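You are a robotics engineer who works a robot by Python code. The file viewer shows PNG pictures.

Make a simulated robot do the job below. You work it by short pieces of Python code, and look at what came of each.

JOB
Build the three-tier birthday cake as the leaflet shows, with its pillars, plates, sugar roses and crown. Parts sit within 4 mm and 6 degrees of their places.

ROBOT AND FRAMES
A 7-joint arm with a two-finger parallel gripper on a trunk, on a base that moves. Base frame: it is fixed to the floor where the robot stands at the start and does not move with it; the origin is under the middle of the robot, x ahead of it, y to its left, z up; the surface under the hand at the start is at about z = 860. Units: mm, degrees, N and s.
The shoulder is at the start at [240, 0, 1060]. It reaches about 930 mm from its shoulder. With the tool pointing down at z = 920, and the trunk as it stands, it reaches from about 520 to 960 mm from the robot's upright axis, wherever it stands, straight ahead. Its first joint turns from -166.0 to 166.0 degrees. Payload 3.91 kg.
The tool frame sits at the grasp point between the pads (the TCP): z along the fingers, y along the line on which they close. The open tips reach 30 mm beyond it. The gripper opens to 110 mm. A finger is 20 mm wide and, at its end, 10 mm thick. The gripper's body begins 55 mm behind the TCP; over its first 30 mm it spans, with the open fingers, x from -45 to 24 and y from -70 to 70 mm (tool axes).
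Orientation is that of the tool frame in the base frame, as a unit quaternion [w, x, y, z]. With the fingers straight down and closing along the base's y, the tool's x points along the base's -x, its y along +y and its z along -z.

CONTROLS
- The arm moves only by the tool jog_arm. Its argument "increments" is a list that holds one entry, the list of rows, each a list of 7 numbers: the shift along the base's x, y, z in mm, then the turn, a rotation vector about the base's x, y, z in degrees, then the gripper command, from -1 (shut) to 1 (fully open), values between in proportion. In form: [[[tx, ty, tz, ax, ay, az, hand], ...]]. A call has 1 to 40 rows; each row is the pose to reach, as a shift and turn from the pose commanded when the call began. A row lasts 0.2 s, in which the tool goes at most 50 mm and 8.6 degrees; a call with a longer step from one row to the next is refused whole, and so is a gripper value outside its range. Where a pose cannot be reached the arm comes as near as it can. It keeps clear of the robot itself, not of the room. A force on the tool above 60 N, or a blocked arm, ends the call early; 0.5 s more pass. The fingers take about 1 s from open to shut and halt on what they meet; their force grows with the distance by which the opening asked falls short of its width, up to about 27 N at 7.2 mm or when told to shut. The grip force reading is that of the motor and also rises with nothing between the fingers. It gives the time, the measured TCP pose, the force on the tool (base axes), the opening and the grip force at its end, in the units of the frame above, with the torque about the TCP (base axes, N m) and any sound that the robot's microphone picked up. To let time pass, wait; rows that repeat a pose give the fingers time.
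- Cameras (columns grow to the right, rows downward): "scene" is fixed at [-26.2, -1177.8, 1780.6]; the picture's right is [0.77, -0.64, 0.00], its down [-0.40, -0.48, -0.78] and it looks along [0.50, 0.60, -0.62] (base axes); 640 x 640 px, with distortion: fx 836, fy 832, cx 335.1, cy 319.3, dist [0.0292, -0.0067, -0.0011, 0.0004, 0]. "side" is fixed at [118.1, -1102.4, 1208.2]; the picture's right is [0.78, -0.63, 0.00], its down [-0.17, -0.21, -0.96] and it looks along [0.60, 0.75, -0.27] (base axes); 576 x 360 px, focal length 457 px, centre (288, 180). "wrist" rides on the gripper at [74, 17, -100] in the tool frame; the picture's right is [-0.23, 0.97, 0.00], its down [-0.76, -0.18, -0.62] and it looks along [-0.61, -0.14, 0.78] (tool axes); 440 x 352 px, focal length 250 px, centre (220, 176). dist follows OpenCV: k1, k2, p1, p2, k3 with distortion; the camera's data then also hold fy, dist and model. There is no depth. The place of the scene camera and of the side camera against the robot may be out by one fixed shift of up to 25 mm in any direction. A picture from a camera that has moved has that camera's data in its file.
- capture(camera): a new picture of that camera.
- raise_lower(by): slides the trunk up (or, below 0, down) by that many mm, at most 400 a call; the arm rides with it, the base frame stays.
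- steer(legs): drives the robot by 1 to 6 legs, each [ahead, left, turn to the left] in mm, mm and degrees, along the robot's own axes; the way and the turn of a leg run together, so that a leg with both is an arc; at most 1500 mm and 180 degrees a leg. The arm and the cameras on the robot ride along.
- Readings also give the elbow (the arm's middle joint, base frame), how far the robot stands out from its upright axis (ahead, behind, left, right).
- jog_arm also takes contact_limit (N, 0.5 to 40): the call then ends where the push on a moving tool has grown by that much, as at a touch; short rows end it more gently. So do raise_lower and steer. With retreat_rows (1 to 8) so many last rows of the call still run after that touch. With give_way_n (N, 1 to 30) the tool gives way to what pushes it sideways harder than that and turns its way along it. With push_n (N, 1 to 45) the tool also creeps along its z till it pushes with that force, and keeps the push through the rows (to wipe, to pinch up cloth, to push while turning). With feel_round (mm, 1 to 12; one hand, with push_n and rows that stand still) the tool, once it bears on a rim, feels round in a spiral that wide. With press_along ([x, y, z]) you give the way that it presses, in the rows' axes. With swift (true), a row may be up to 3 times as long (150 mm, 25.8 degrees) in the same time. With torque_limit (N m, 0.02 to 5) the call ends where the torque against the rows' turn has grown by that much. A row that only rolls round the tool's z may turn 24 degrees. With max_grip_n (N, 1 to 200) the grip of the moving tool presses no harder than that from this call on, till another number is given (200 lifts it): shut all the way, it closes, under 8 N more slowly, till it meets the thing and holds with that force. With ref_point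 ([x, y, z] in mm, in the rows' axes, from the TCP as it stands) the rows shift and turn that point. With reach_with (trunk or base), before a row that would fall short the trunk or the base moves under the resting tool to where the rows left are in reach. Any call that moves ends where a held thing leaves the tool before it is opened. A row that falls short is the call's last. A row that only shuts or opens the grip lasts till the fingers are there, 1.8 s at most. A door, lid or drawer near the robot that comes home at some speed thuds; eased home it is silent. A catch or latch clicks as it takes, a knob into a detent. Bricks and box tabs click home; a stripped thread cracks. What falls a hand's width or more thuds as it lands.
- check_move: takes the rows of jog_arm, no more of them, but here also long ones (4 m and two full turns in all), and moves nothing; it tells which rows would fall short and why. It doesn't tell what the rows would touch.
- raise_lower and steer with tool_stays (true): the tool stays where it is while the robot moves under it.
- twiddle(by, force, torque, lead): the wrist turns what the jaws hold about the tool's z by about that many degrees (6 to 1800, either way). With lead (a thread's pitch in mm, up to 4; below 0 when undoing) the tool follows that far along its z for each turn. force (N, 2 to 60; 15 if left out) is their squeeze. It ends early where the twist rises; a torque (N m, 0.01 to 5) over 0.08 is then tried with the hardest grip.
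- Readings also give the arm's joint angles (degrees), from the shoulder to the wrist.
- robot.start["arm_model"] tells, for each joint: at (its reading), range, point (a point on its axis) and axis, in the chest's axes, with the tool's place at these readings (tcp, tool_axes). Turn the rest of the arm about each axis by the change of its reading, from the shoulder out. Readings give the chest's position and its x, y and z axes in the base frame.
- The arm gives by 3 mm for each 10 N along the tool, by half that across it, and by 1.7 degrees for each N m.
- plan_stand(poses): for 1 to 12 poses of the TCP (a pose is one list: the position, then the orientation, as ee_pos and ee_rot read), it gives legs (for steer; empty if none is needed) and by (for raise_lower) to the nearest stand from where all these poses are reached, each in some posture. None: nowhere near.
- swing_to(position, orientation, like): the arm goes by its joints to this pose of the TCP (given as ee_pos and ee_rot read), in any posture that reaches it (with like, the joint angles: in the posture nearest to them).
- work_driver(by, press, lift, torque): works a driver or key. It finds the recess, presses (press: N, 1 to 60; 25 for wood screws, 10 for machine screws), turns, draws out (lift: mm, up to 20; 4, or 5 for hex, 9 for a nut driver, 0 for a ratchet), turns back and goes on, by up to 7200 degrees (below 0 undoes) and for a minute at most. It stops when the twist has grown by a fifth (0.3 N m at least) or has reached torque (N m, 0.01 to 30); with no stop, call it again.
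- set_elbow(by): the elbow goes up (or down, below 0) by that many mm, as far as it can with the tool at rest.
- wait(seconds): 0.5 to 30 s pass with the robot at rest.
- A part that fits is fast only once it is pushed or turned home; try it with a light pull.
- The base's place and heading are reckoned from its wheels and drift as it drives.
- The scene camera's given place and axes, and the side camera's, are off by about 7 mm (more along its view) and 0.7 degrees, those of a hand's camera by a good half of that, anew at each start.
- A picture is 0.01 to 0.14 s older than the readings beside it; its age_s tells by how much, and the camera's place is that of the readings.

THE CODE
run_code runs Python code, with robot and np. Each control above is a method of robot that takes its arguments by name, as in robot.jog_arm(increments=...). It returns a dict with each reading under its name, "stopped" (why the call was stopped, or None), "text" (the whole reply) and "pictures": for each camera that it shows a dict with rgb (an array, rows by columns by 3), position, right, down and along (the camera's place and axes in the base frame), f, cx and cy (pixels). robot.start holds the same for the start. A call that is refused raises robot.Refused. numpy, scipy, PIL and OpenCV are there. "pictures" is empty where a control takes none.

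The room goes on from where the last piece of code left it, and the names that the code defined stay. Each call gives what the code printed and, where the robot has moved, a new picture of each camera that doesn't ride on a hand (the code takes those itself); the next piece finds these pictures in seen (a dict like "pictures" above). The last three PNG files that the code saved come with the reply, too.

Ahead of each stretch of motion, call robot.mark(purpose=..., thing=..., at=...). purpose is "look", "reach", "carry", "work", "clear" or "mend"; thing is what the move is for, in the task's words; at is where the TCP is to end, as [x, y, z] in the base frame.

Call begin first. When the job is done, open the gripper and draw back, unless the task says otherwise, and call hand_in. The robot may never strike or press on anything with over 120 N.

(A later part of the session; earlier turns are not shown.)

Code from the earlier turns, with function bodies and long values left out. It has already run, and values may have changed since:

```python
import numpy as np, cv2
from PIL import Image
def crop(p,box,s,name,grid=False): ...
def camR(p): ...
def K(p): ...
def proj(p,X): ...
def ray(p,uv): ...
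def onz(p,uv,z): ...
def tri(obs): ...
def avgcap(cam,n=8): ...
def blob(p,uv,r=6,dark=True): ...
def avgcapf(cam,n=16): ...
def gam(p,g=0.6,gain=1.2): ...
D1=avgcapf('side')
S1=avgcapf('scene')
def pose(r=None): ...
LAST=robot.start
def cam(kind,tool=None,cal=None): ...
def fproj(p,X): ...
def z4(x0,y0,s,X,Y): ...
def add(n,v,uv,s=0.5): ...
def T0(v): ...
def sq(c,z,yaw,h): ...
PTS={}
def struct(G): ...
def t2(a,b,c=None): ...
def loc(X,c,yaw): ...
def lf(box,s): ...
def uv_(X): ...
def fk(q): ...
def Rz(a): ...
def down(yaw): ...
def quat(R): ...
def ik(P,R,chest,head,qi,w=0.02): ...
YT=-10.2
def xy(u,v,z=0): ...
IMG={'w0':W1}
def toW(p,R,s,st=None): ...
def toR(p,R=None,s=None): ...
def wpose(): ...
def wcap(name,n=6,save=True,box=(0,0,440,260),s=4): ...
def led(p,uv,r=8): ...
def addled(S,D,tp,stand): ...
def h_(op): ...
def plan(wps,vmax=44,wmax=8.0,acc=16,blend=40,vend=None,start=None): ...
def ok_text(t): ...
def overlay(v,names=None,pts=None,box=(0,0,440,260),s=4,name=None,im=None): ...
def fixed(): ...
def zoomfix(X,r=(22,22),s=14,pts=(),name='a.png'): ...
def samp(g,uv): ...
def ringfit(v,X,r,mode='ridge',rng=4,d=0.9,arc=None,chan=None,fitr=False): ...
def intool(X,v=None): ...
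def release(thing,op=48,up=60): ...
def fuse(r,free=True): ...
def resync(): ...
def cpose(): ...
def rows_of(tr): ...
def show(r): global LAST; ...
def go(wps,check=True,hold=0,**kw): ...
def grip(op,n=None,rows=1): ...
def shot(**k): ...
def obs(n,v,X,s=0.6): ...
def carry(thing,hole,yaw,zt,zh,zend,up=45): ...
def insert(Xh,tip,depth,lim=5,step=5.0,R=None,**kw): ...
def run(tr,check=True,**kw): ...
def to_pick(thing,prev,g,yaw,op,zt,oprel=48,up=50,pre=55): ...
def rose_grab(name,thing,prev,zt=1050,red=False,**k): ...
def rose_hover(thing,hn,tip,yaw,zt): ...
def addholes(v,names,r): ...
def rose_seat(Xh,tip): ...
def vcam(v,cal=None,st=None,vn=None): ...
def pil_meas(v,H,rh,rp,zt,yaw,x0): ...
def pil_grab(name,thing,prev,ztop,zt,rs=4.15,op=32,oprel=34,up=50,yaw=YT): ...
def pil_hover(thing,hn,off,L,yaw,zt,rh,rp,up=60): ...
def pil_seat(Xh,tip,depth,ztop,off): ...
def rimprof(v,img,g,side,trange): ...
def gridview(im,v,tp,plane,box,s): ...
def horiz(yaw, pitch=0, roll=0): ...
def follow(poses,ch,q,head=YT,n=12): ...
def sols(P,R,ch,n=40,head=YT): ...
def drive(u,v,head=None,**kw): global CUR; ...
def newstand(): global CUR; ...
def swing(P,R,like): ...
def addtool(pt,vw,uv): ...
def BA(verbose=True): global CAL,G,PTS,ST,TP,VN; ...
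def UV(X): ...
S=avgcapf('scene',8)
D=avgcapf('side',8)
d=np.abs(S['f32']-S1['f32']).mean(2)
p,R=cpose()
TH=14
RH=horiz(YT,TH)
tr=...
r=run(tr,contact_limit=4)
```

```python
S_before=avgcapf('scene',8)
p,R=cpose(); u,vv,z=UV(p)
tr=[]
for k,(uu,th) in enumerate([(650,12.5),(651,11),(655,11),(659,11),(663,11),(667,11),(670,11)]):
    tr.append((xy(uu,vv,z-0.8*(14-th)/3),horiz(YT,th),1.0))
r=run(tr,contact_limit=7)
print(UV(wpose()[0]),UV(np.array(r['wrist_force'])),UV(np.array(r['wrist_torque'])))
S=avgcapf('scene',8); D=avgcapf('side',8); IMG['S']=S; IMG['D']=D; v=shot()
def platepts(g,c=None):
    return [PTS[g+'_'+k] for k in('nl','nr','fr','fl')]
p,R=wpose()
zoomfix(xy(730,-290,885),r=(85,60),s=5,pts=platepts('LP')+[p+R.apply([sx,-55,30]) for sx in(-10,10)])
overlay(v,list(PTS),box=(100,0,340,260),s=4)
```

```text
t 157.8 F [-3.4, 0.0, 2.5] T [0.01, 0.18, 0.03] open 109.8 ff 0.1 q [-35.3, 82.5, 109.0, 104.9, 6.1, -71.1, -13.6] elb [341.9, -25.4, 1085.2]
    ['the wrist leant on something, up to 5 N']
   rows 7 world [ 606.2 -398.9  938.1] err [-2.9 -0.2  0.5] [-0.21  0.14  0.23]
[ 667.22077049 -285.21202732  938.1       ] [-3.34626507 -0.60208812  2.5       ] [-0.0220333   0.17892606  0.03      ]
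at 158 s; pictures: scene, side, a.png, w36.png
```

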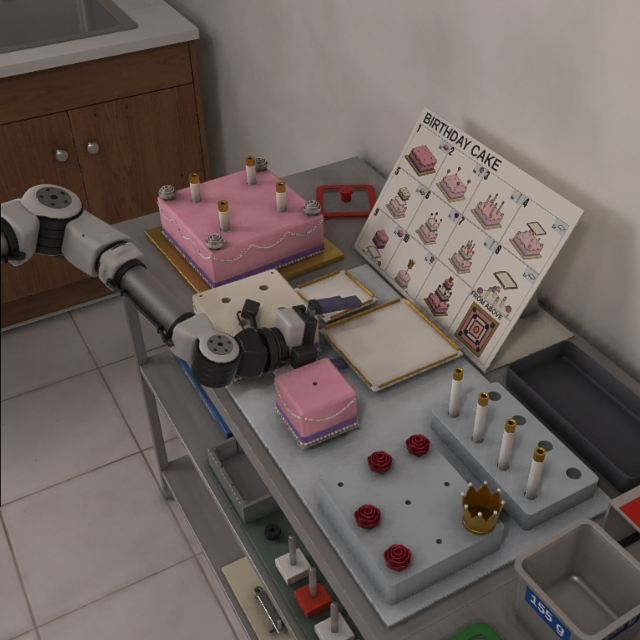

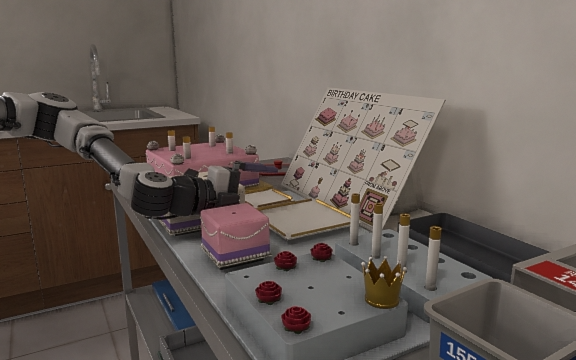

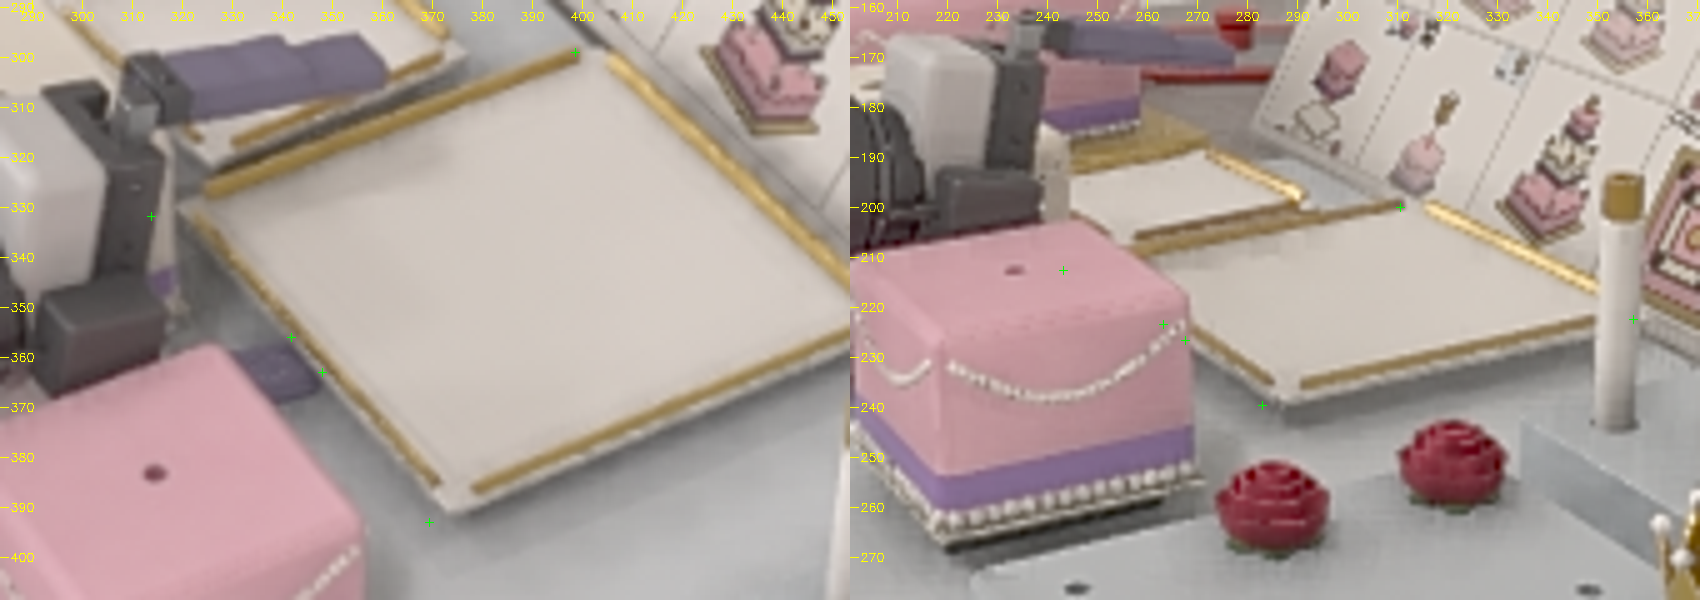

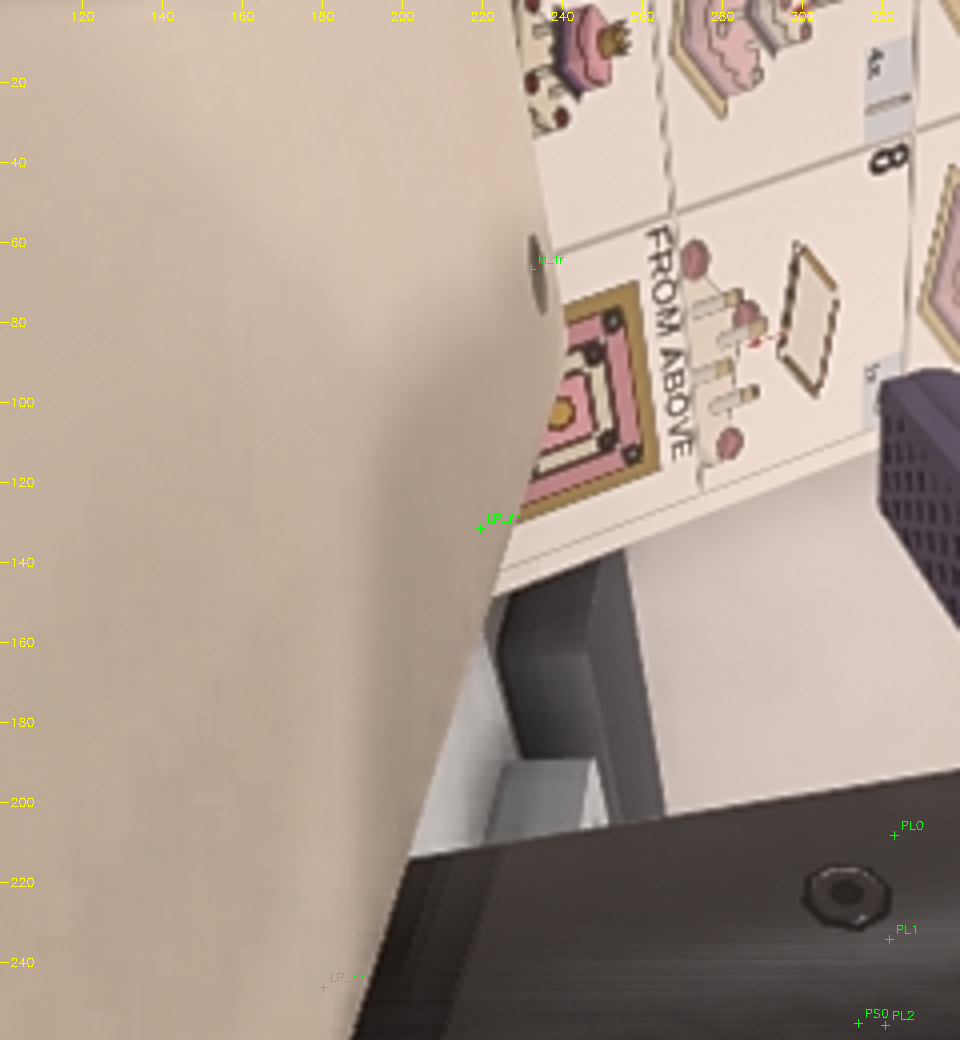

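```python
crop(gam(S),(300,280,480,410),9,'a.png',10); crop(gam(D),(250,185,370,255),12,'b.png',10)
for n,r_ in (('T',4),('M_nl',3),('MP_nl',7),('MP_fl',7)):
    pr=fproj(vcam('S'),PTS[n])[0]; c=blob(S,pr,r_); c0=blob(S1,pr,r_); print(n,(c-c0).round(2),UV(onz(vcam('S'),c,PTS[n][2])[0]-onz(vcam('S'),c0,PTS[n][2])[0]).round(1))
pr=fproj(vcam('D'),PTS['T'])[0]; print(blob(D,pr,3)-blob(D1,pr,3))
```

```text
T [0.73 0.71] [ 0.2 -1.8  0. ]
M_nl [-0.12  0.14] [-0.3 -0.2 -0. ]
MP_nl [ 0.13 -0.25] [ 0.5  0.5 -0. ]
MP_fl [ 0.14 -0.16] [0.4 0.3 0. ]
[0.82030425 0.16122822]
at 158 s; pictures: a.png, b.png
```

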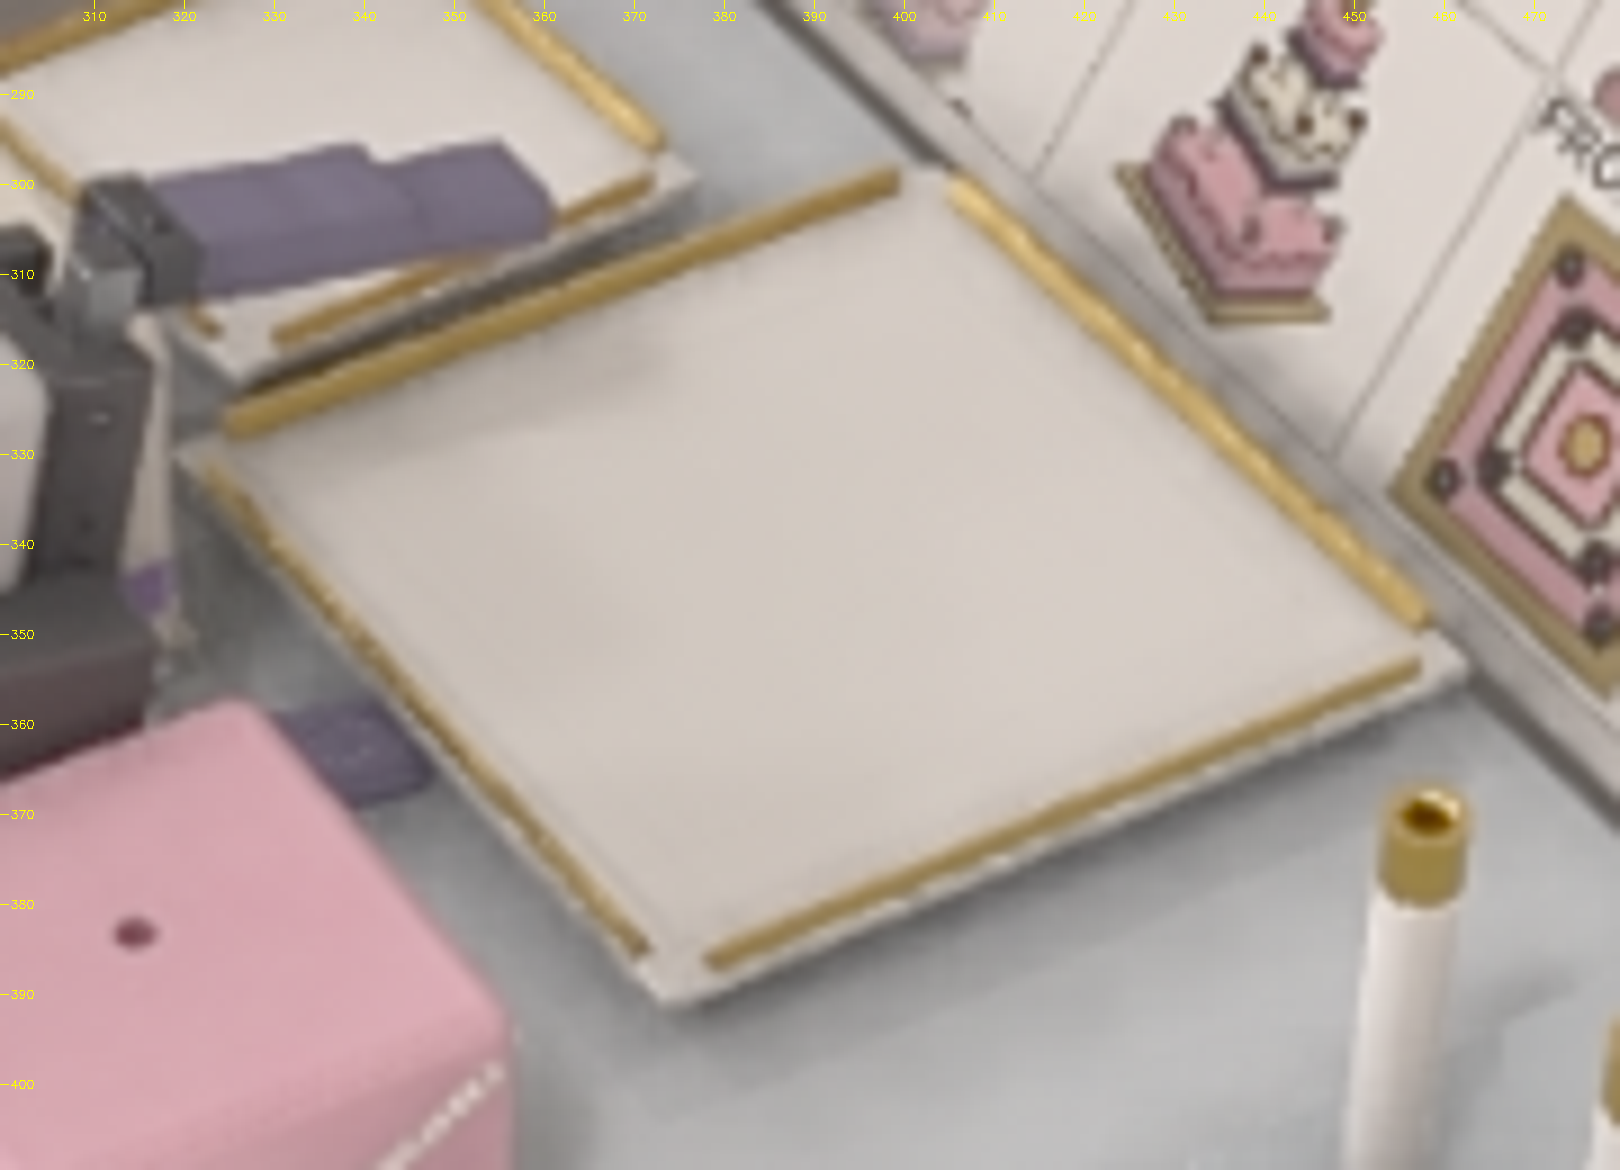

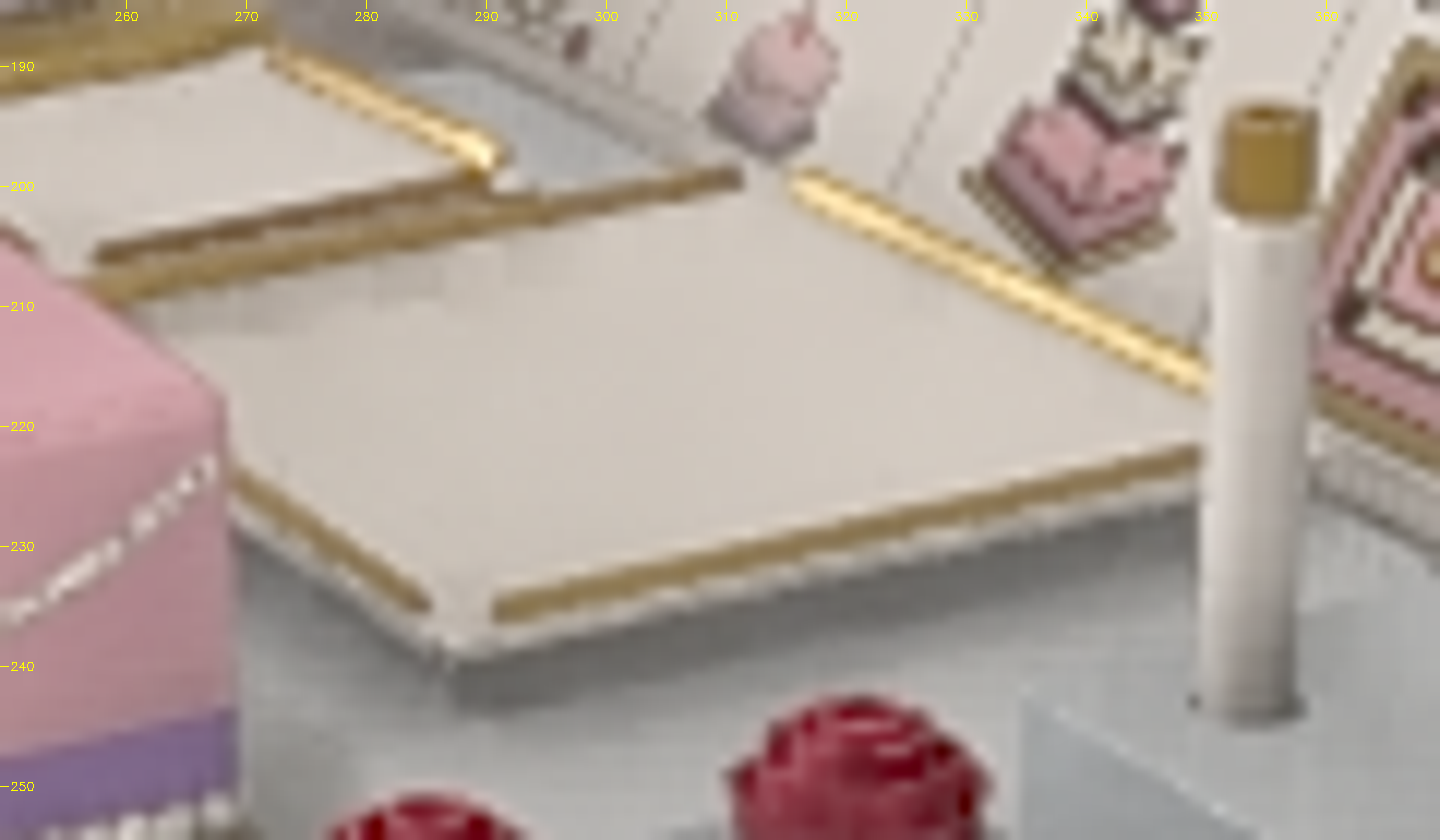

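```python
cS=vcam('S')
new=onz(cS,[(373.7,390.6),(462.8,353),(318.7,330.3)],881); old=onz(cS,[(369.5,392.3),(458.3,354.5)],881)
print(UV(new).round(1),UV(old).round(1))
def tcp_from_C(cu,cz,th,w,vv=-280.5,yaw=YT):
    t=np.radians(th); return xy(cu+(w/2+10)*np.sin(t)-30*np.cos(t),vv,cz+(w/2+10)*np.cos(t)+30*np.sin(t)),horiz(yaw,th),h_(w)
robot.mark(purpose='mend',thing='large plate: hook its edge, as the flat finger did not pass under',at=list(map(float,toR(tcp_from_C(680,868,45,24)[0]))))
p,R=cpose(); u,vv,z=UV(p)
P1=tcp_from_C(666,895,45,24)
go([(xy(u-6,vv,z+6),horiz(YT,16),100,5),(xy(660,-282,950),horiz(YT,32),50,15),(P1[0],P1[1],24)],vmax=10,wmax=5,acc=6,hold=1)
v=shot(); overlay(v,list(PTS),box=(0,0,440,260),s=4); fixed(); p,R=wpose(); print(UV(p))
```

```text
[[ 687.  -373.4  881. ]
 [ 859.8 -370.9  881. ]
 [ 683.4 -201.6  881. ]] [[ 679.3 -373.4  881. ]
 [ 851.3 -370.3  881. ]]
t 160.3 F [0.2, -0.3, 0.6] T [-0.01, 0.0, -0.03] open 44.0 ff 0.1 q [-34.4, 91.2, 100.8, 100.7, -43.7, -65.9, 8.9] elb [348.8, -30.2, 1142.7]
   rows 10 world [ 599.7 -393.4  931.2] err [-0.6 -0.4 -0.6] [-0.11 -0.26 -0.1 ]
[ 659.84217587 -280.96275193  931.2       ]
at 161 s; pictures: scene, side, w37.png
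```

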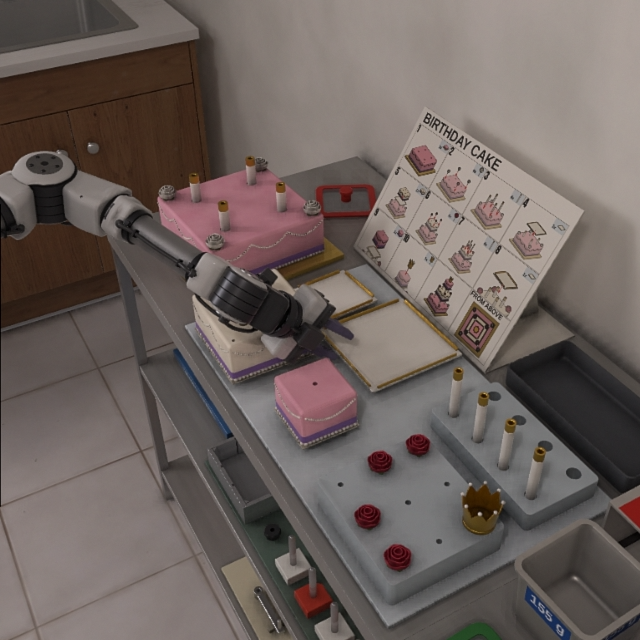

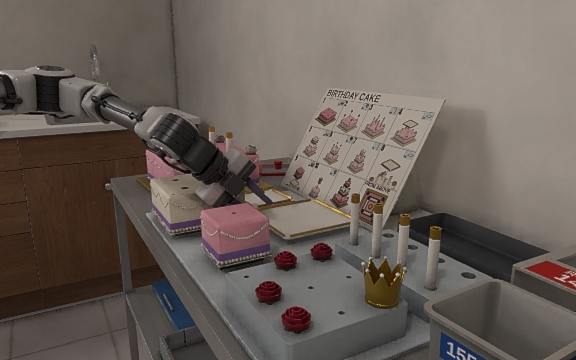

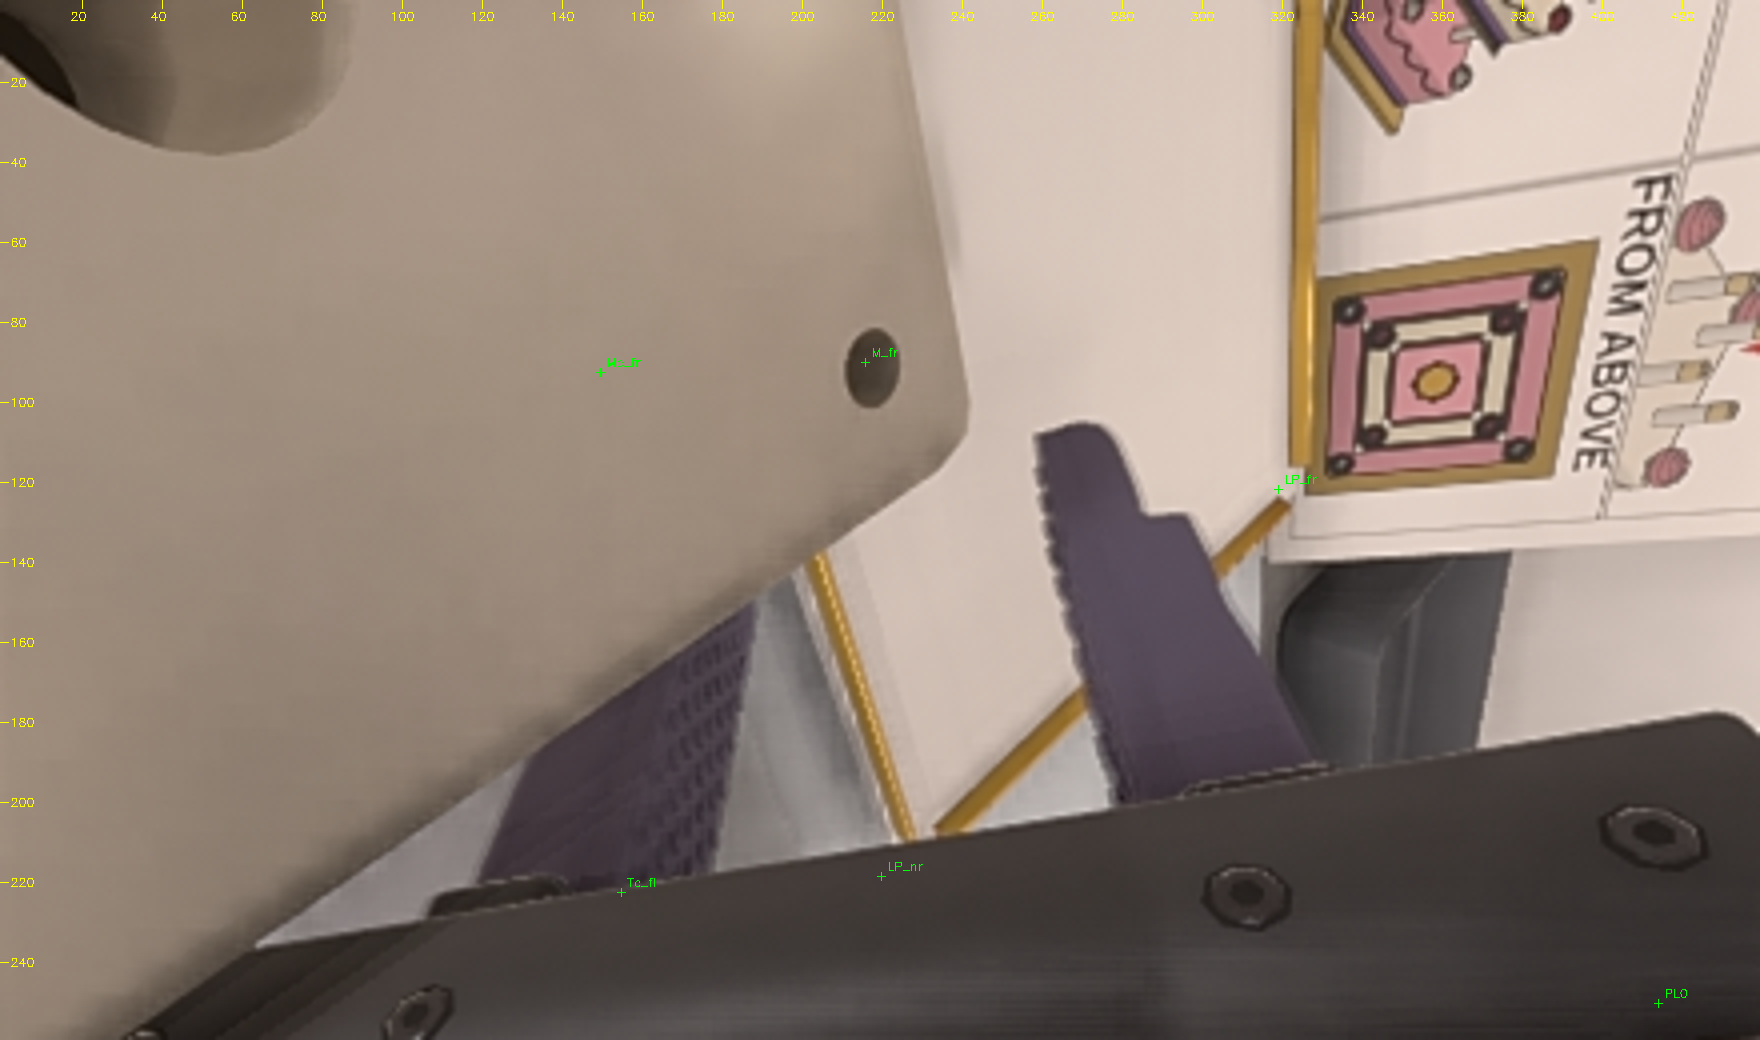

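```python
tr=[tcp_from_C(669,cz,45,24) for cz in (890,885,880,876,873,871,869.5,868,866.5,865,863.5)]
r=run(tr,contact_limit=3)
print(UV(wpose()[0]),UV(cpose()[0]),UV(np.array(r['wrist_force'])),UV(np.array(r['wrist_torque'])))
v=shot(); overlay(v,list(PTS),box=(100,60,340,260),s=6); fixed(); p,R=wpose()
```

```text
t 163.4 F [1.1, -0.1, 0.6] T [-0.01, 0.0, 0.03] open 23.5 ff 0.0 q [-33.8, 88.7, 102.3, 99.1, -40.9, -64.8, 8.4] elb [350.8, -35.5, 1128.6]
    ["stopped in row 10: the force on the tool changed by as much as was asked; the commanded pose now lies on the row's line, as far along as the tool got"]
   rows 11 world [ 602.8 -394.3  905.3] err [-0.4 -0.7  5. ] [-0.11 -0.26 -0.1 ]
[ 663.053136   -281.29401472  905.3       ] [ 663.34314575 -280.5         905.3       ] [1.10032364 0.09637365 0.6       ] [-0.00984196 -0.00177085  0.03      ]
at 163 s; pictures: scene, side, w38.png
```

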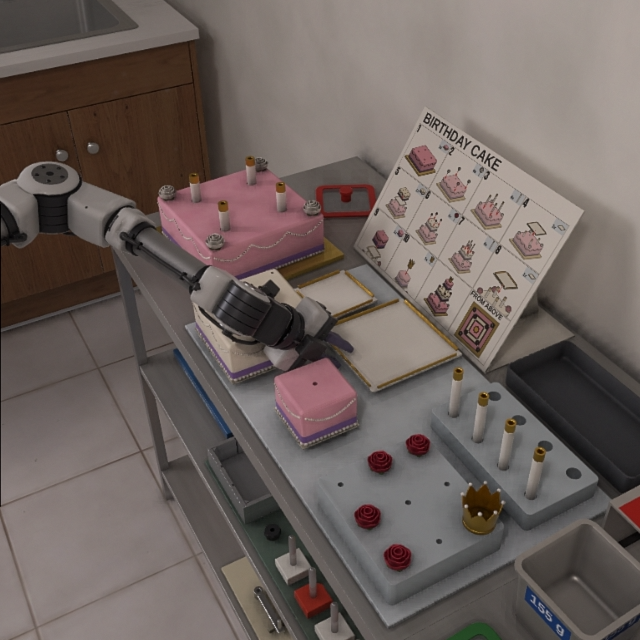

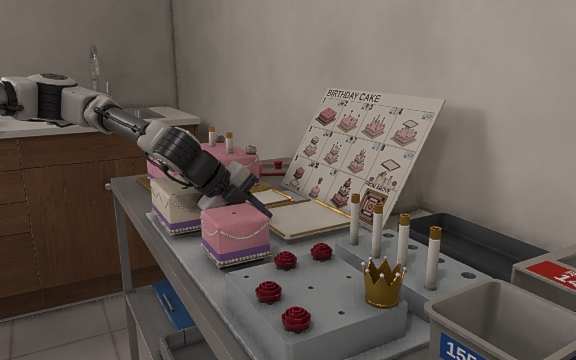

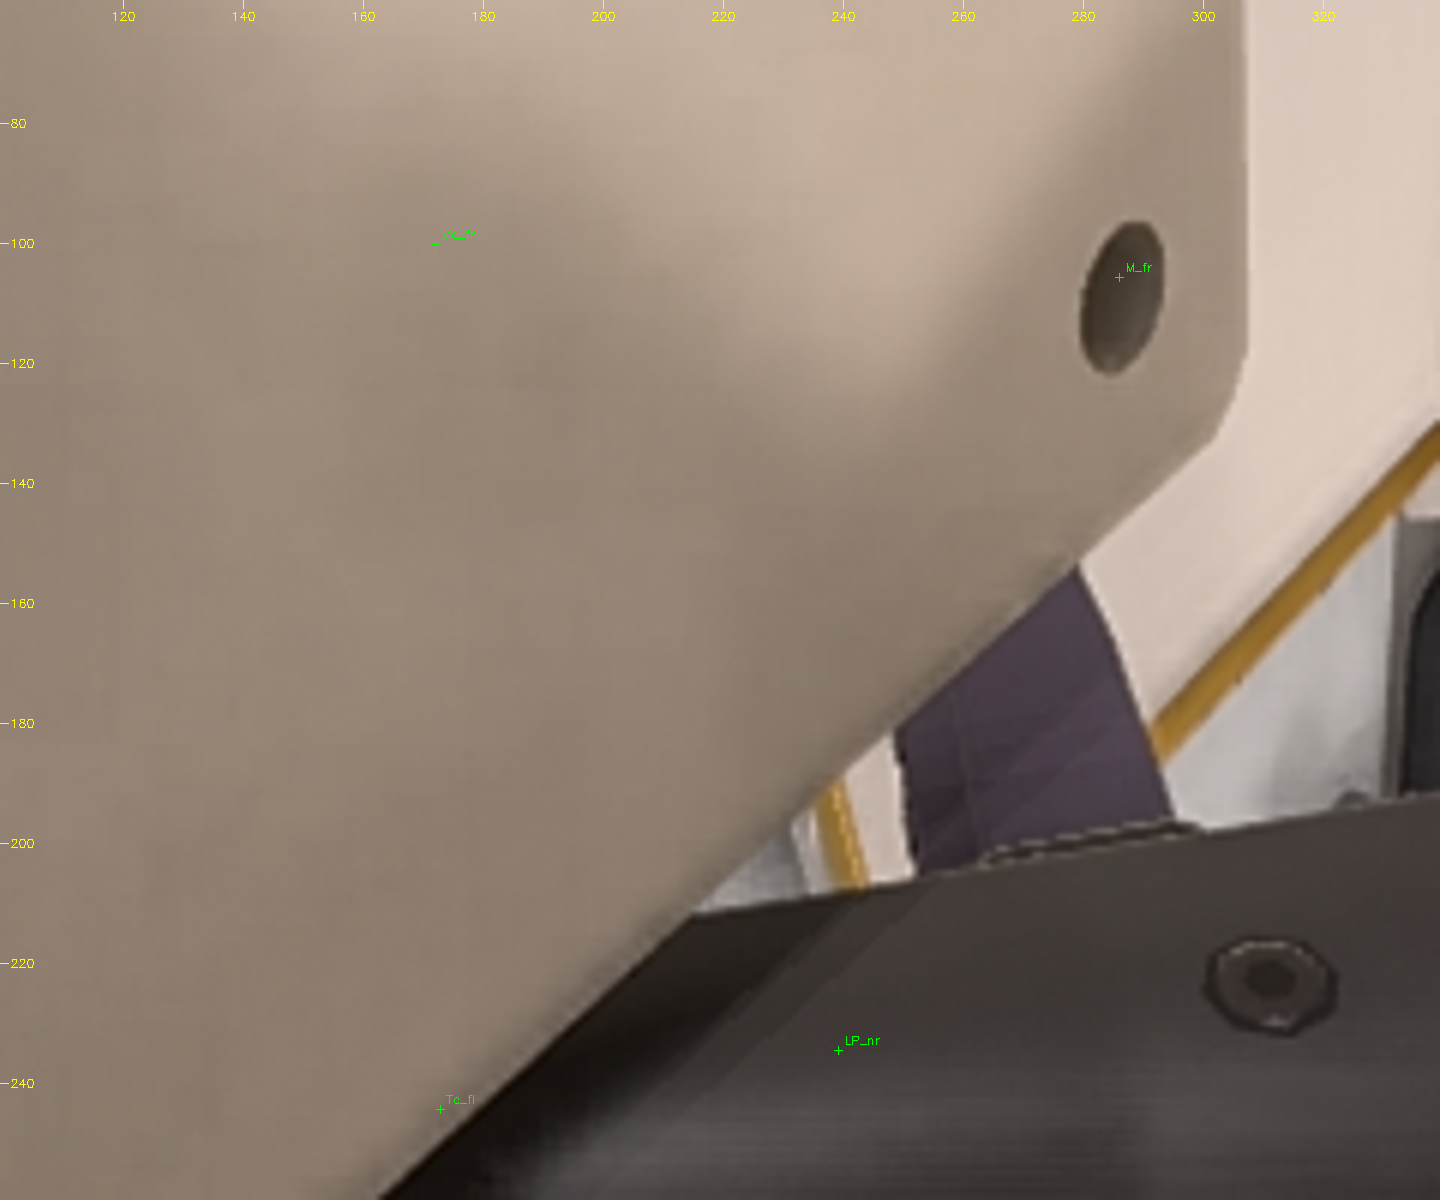

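```python
CZ=UV(cpose()[0])[2]-36.77; print(CZ)
def edgeE(al,bias):
    a=np.radians(al)
    if al<22.8: return np.array([835+bias-149.8*np.cos(a)+10*np.sin(a),CZ+149.8*np.sin(a)+10*np.cos(a)])
    return np.array([860.8+bias-173.6*np.cos(a),CZ+173.6*np.sin(a)])
def hook(al,th,L,bias,w=24):
    E=edgeE(al,bias); t=np.radians(th); C=E+L*np.array([np.cos(t),-np.sin(t)])-10*np.array([np.sin(t),np.cos(t)])
    return tcp_from_C(C[0],C[1],th,w)
print(UV(hook(0,45,4.14,0)[0]),UV(cpose()[0]))
tr=[tcp_from_C(cu,CZ,45,24) for cu in (673,677,680,682.5,684)]+[hook(al,th,4.14,b) for al,th,b in ((0.7,45,3.3),(2,44,3.8),(4,42,4.2),(6.5,40,4.6))]
robot.mark(purpose='work',thing='large plate: tip its near edge up',at=list(map(float,toR(hook(40,40,22,5)[0]))))
r=run(tr,contact_limit=7)
print(UV(wpose()[0]),UV(np.array(r['wrist_force'])),UV(np.array(r['wrist_torque'])))
v=shot(); overlay(v,[],box=(100,60,340,260),s=5); S,D=fixed()
zoomfix(xy(750,-290,885),r=(85,60),s=5,pts=list(new))
```

```text
868.5299999999999
[ 675.39950001 -280.5         905.30106274] [ 663.34314575 -280.5         905.3       ]
t 164.8 F [1.4, 0.1, 0.0] T [0.02, 0.0, 0.02] open 23.5 ff 0.0 q [-33.0, 88.5, 102.0, 97.1, -41.3, -64.1, 9.5] elb [347.5, -36.9, 1124.2]
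    ["stopped in row 4: the force on the tool changed by as much as was asked; the commanded pose now lies on the row's line, as far along as the tool got"]
   rows 9 world [ 612.1 -397.1  904.3] err [ -7.3  -0.7 -16.9] [ 1.    4.65 -0.18]
[ 672.72177358 -282.48458071  904.3       ] [1.36016538 0.3463382  0.        ] [0.01968391 0.00354169 0.02      ]
at 165 s; pictures: scene, side, w39.png, a.png
```

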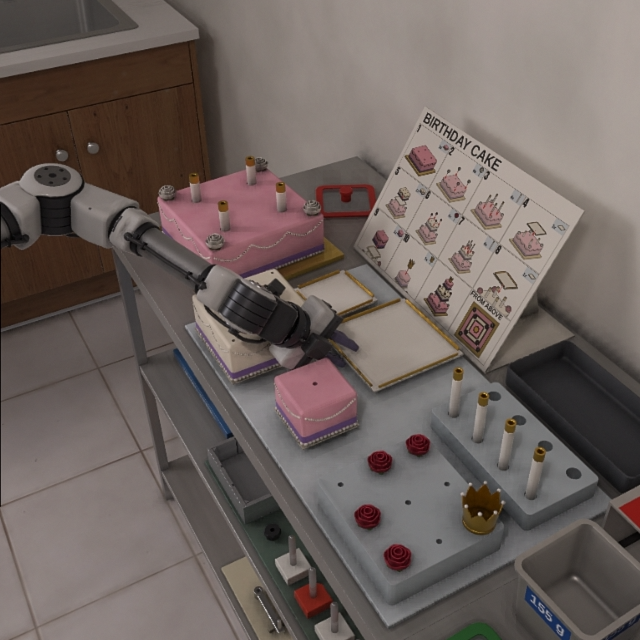

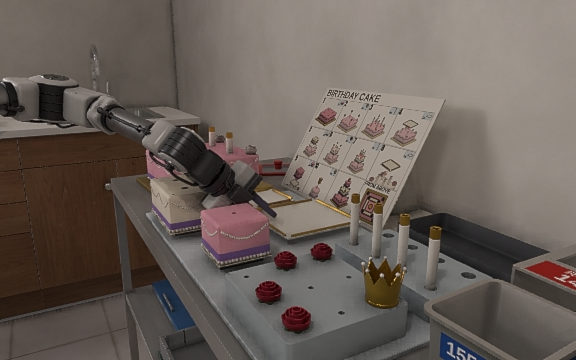

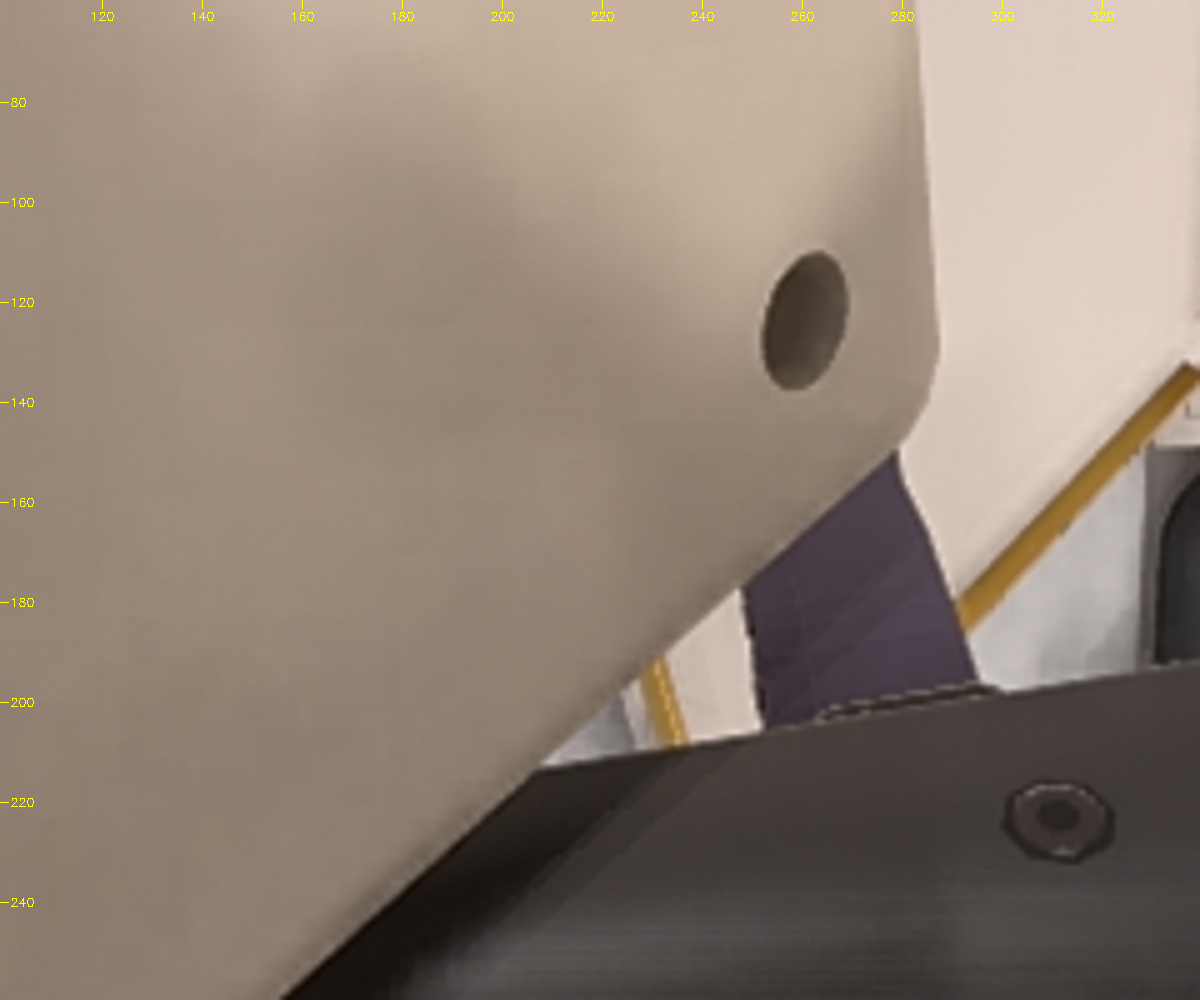

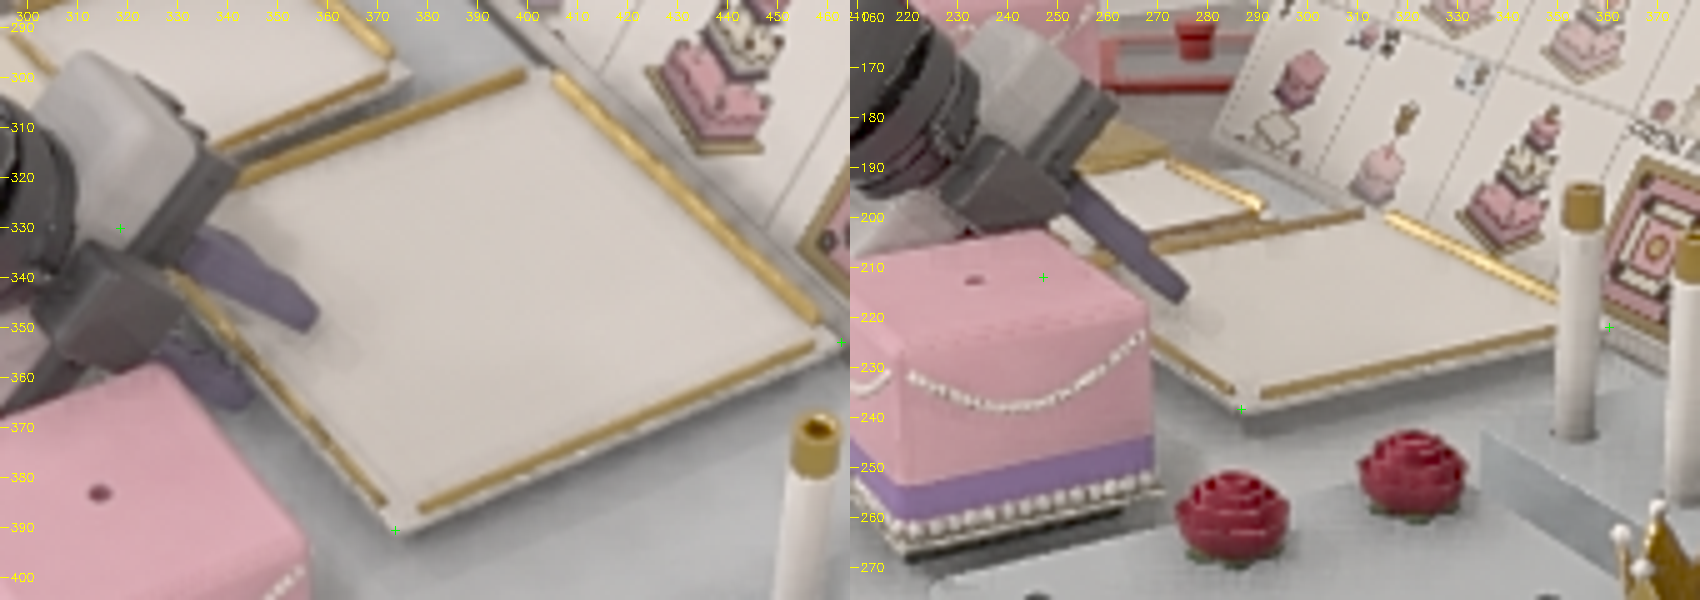

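```python
CZ+=0.7
tr=[tcp_from_C(cu,CZ,45,24) for cu in (679,681,683,684.5)]+[hook(al,th,4.14,b) for al,th,b in ((0.7,45,3.8),(2,44,4.2),(4,42,4.6),(6.5,40,5))]
r=run(tr,contact_limit=7)
print(UV(wpose()[0]),UV(np.array(r['wrist_force'])),UV(np.array(r['wrist_torque'])))
v=shot(); overlay(v,[],box=(100,60,340,260),s=5); S,D=fixed()
zoomfix(xy(750,-290,885),r=(85,60),s=5,pts=list(new))
```

```text
t 166.8 F [-0.8, -0.2, -1.1] T [0.0, 0.03, -0.02] open 24.1 ff 0.6 q [-33.4, 88.5, 101.6, 98.2, -35.8, -64.2, 7.0] elb [349.7, -34.4, 1127.5]
   rows 8 world [ 618.6 -398.1  921.2] err [-1.2 -1.6 -0.7] [-0.05 -0.25 -0.01]
[ 679.29583149 -282.30636012  921.2       ] [-0.75193954 -0.33850691 -1.1       ] [-0.00531254  0.02952587 -0.02      ]
at 167 s; pictures: scene, side, w40.png, a.png
```

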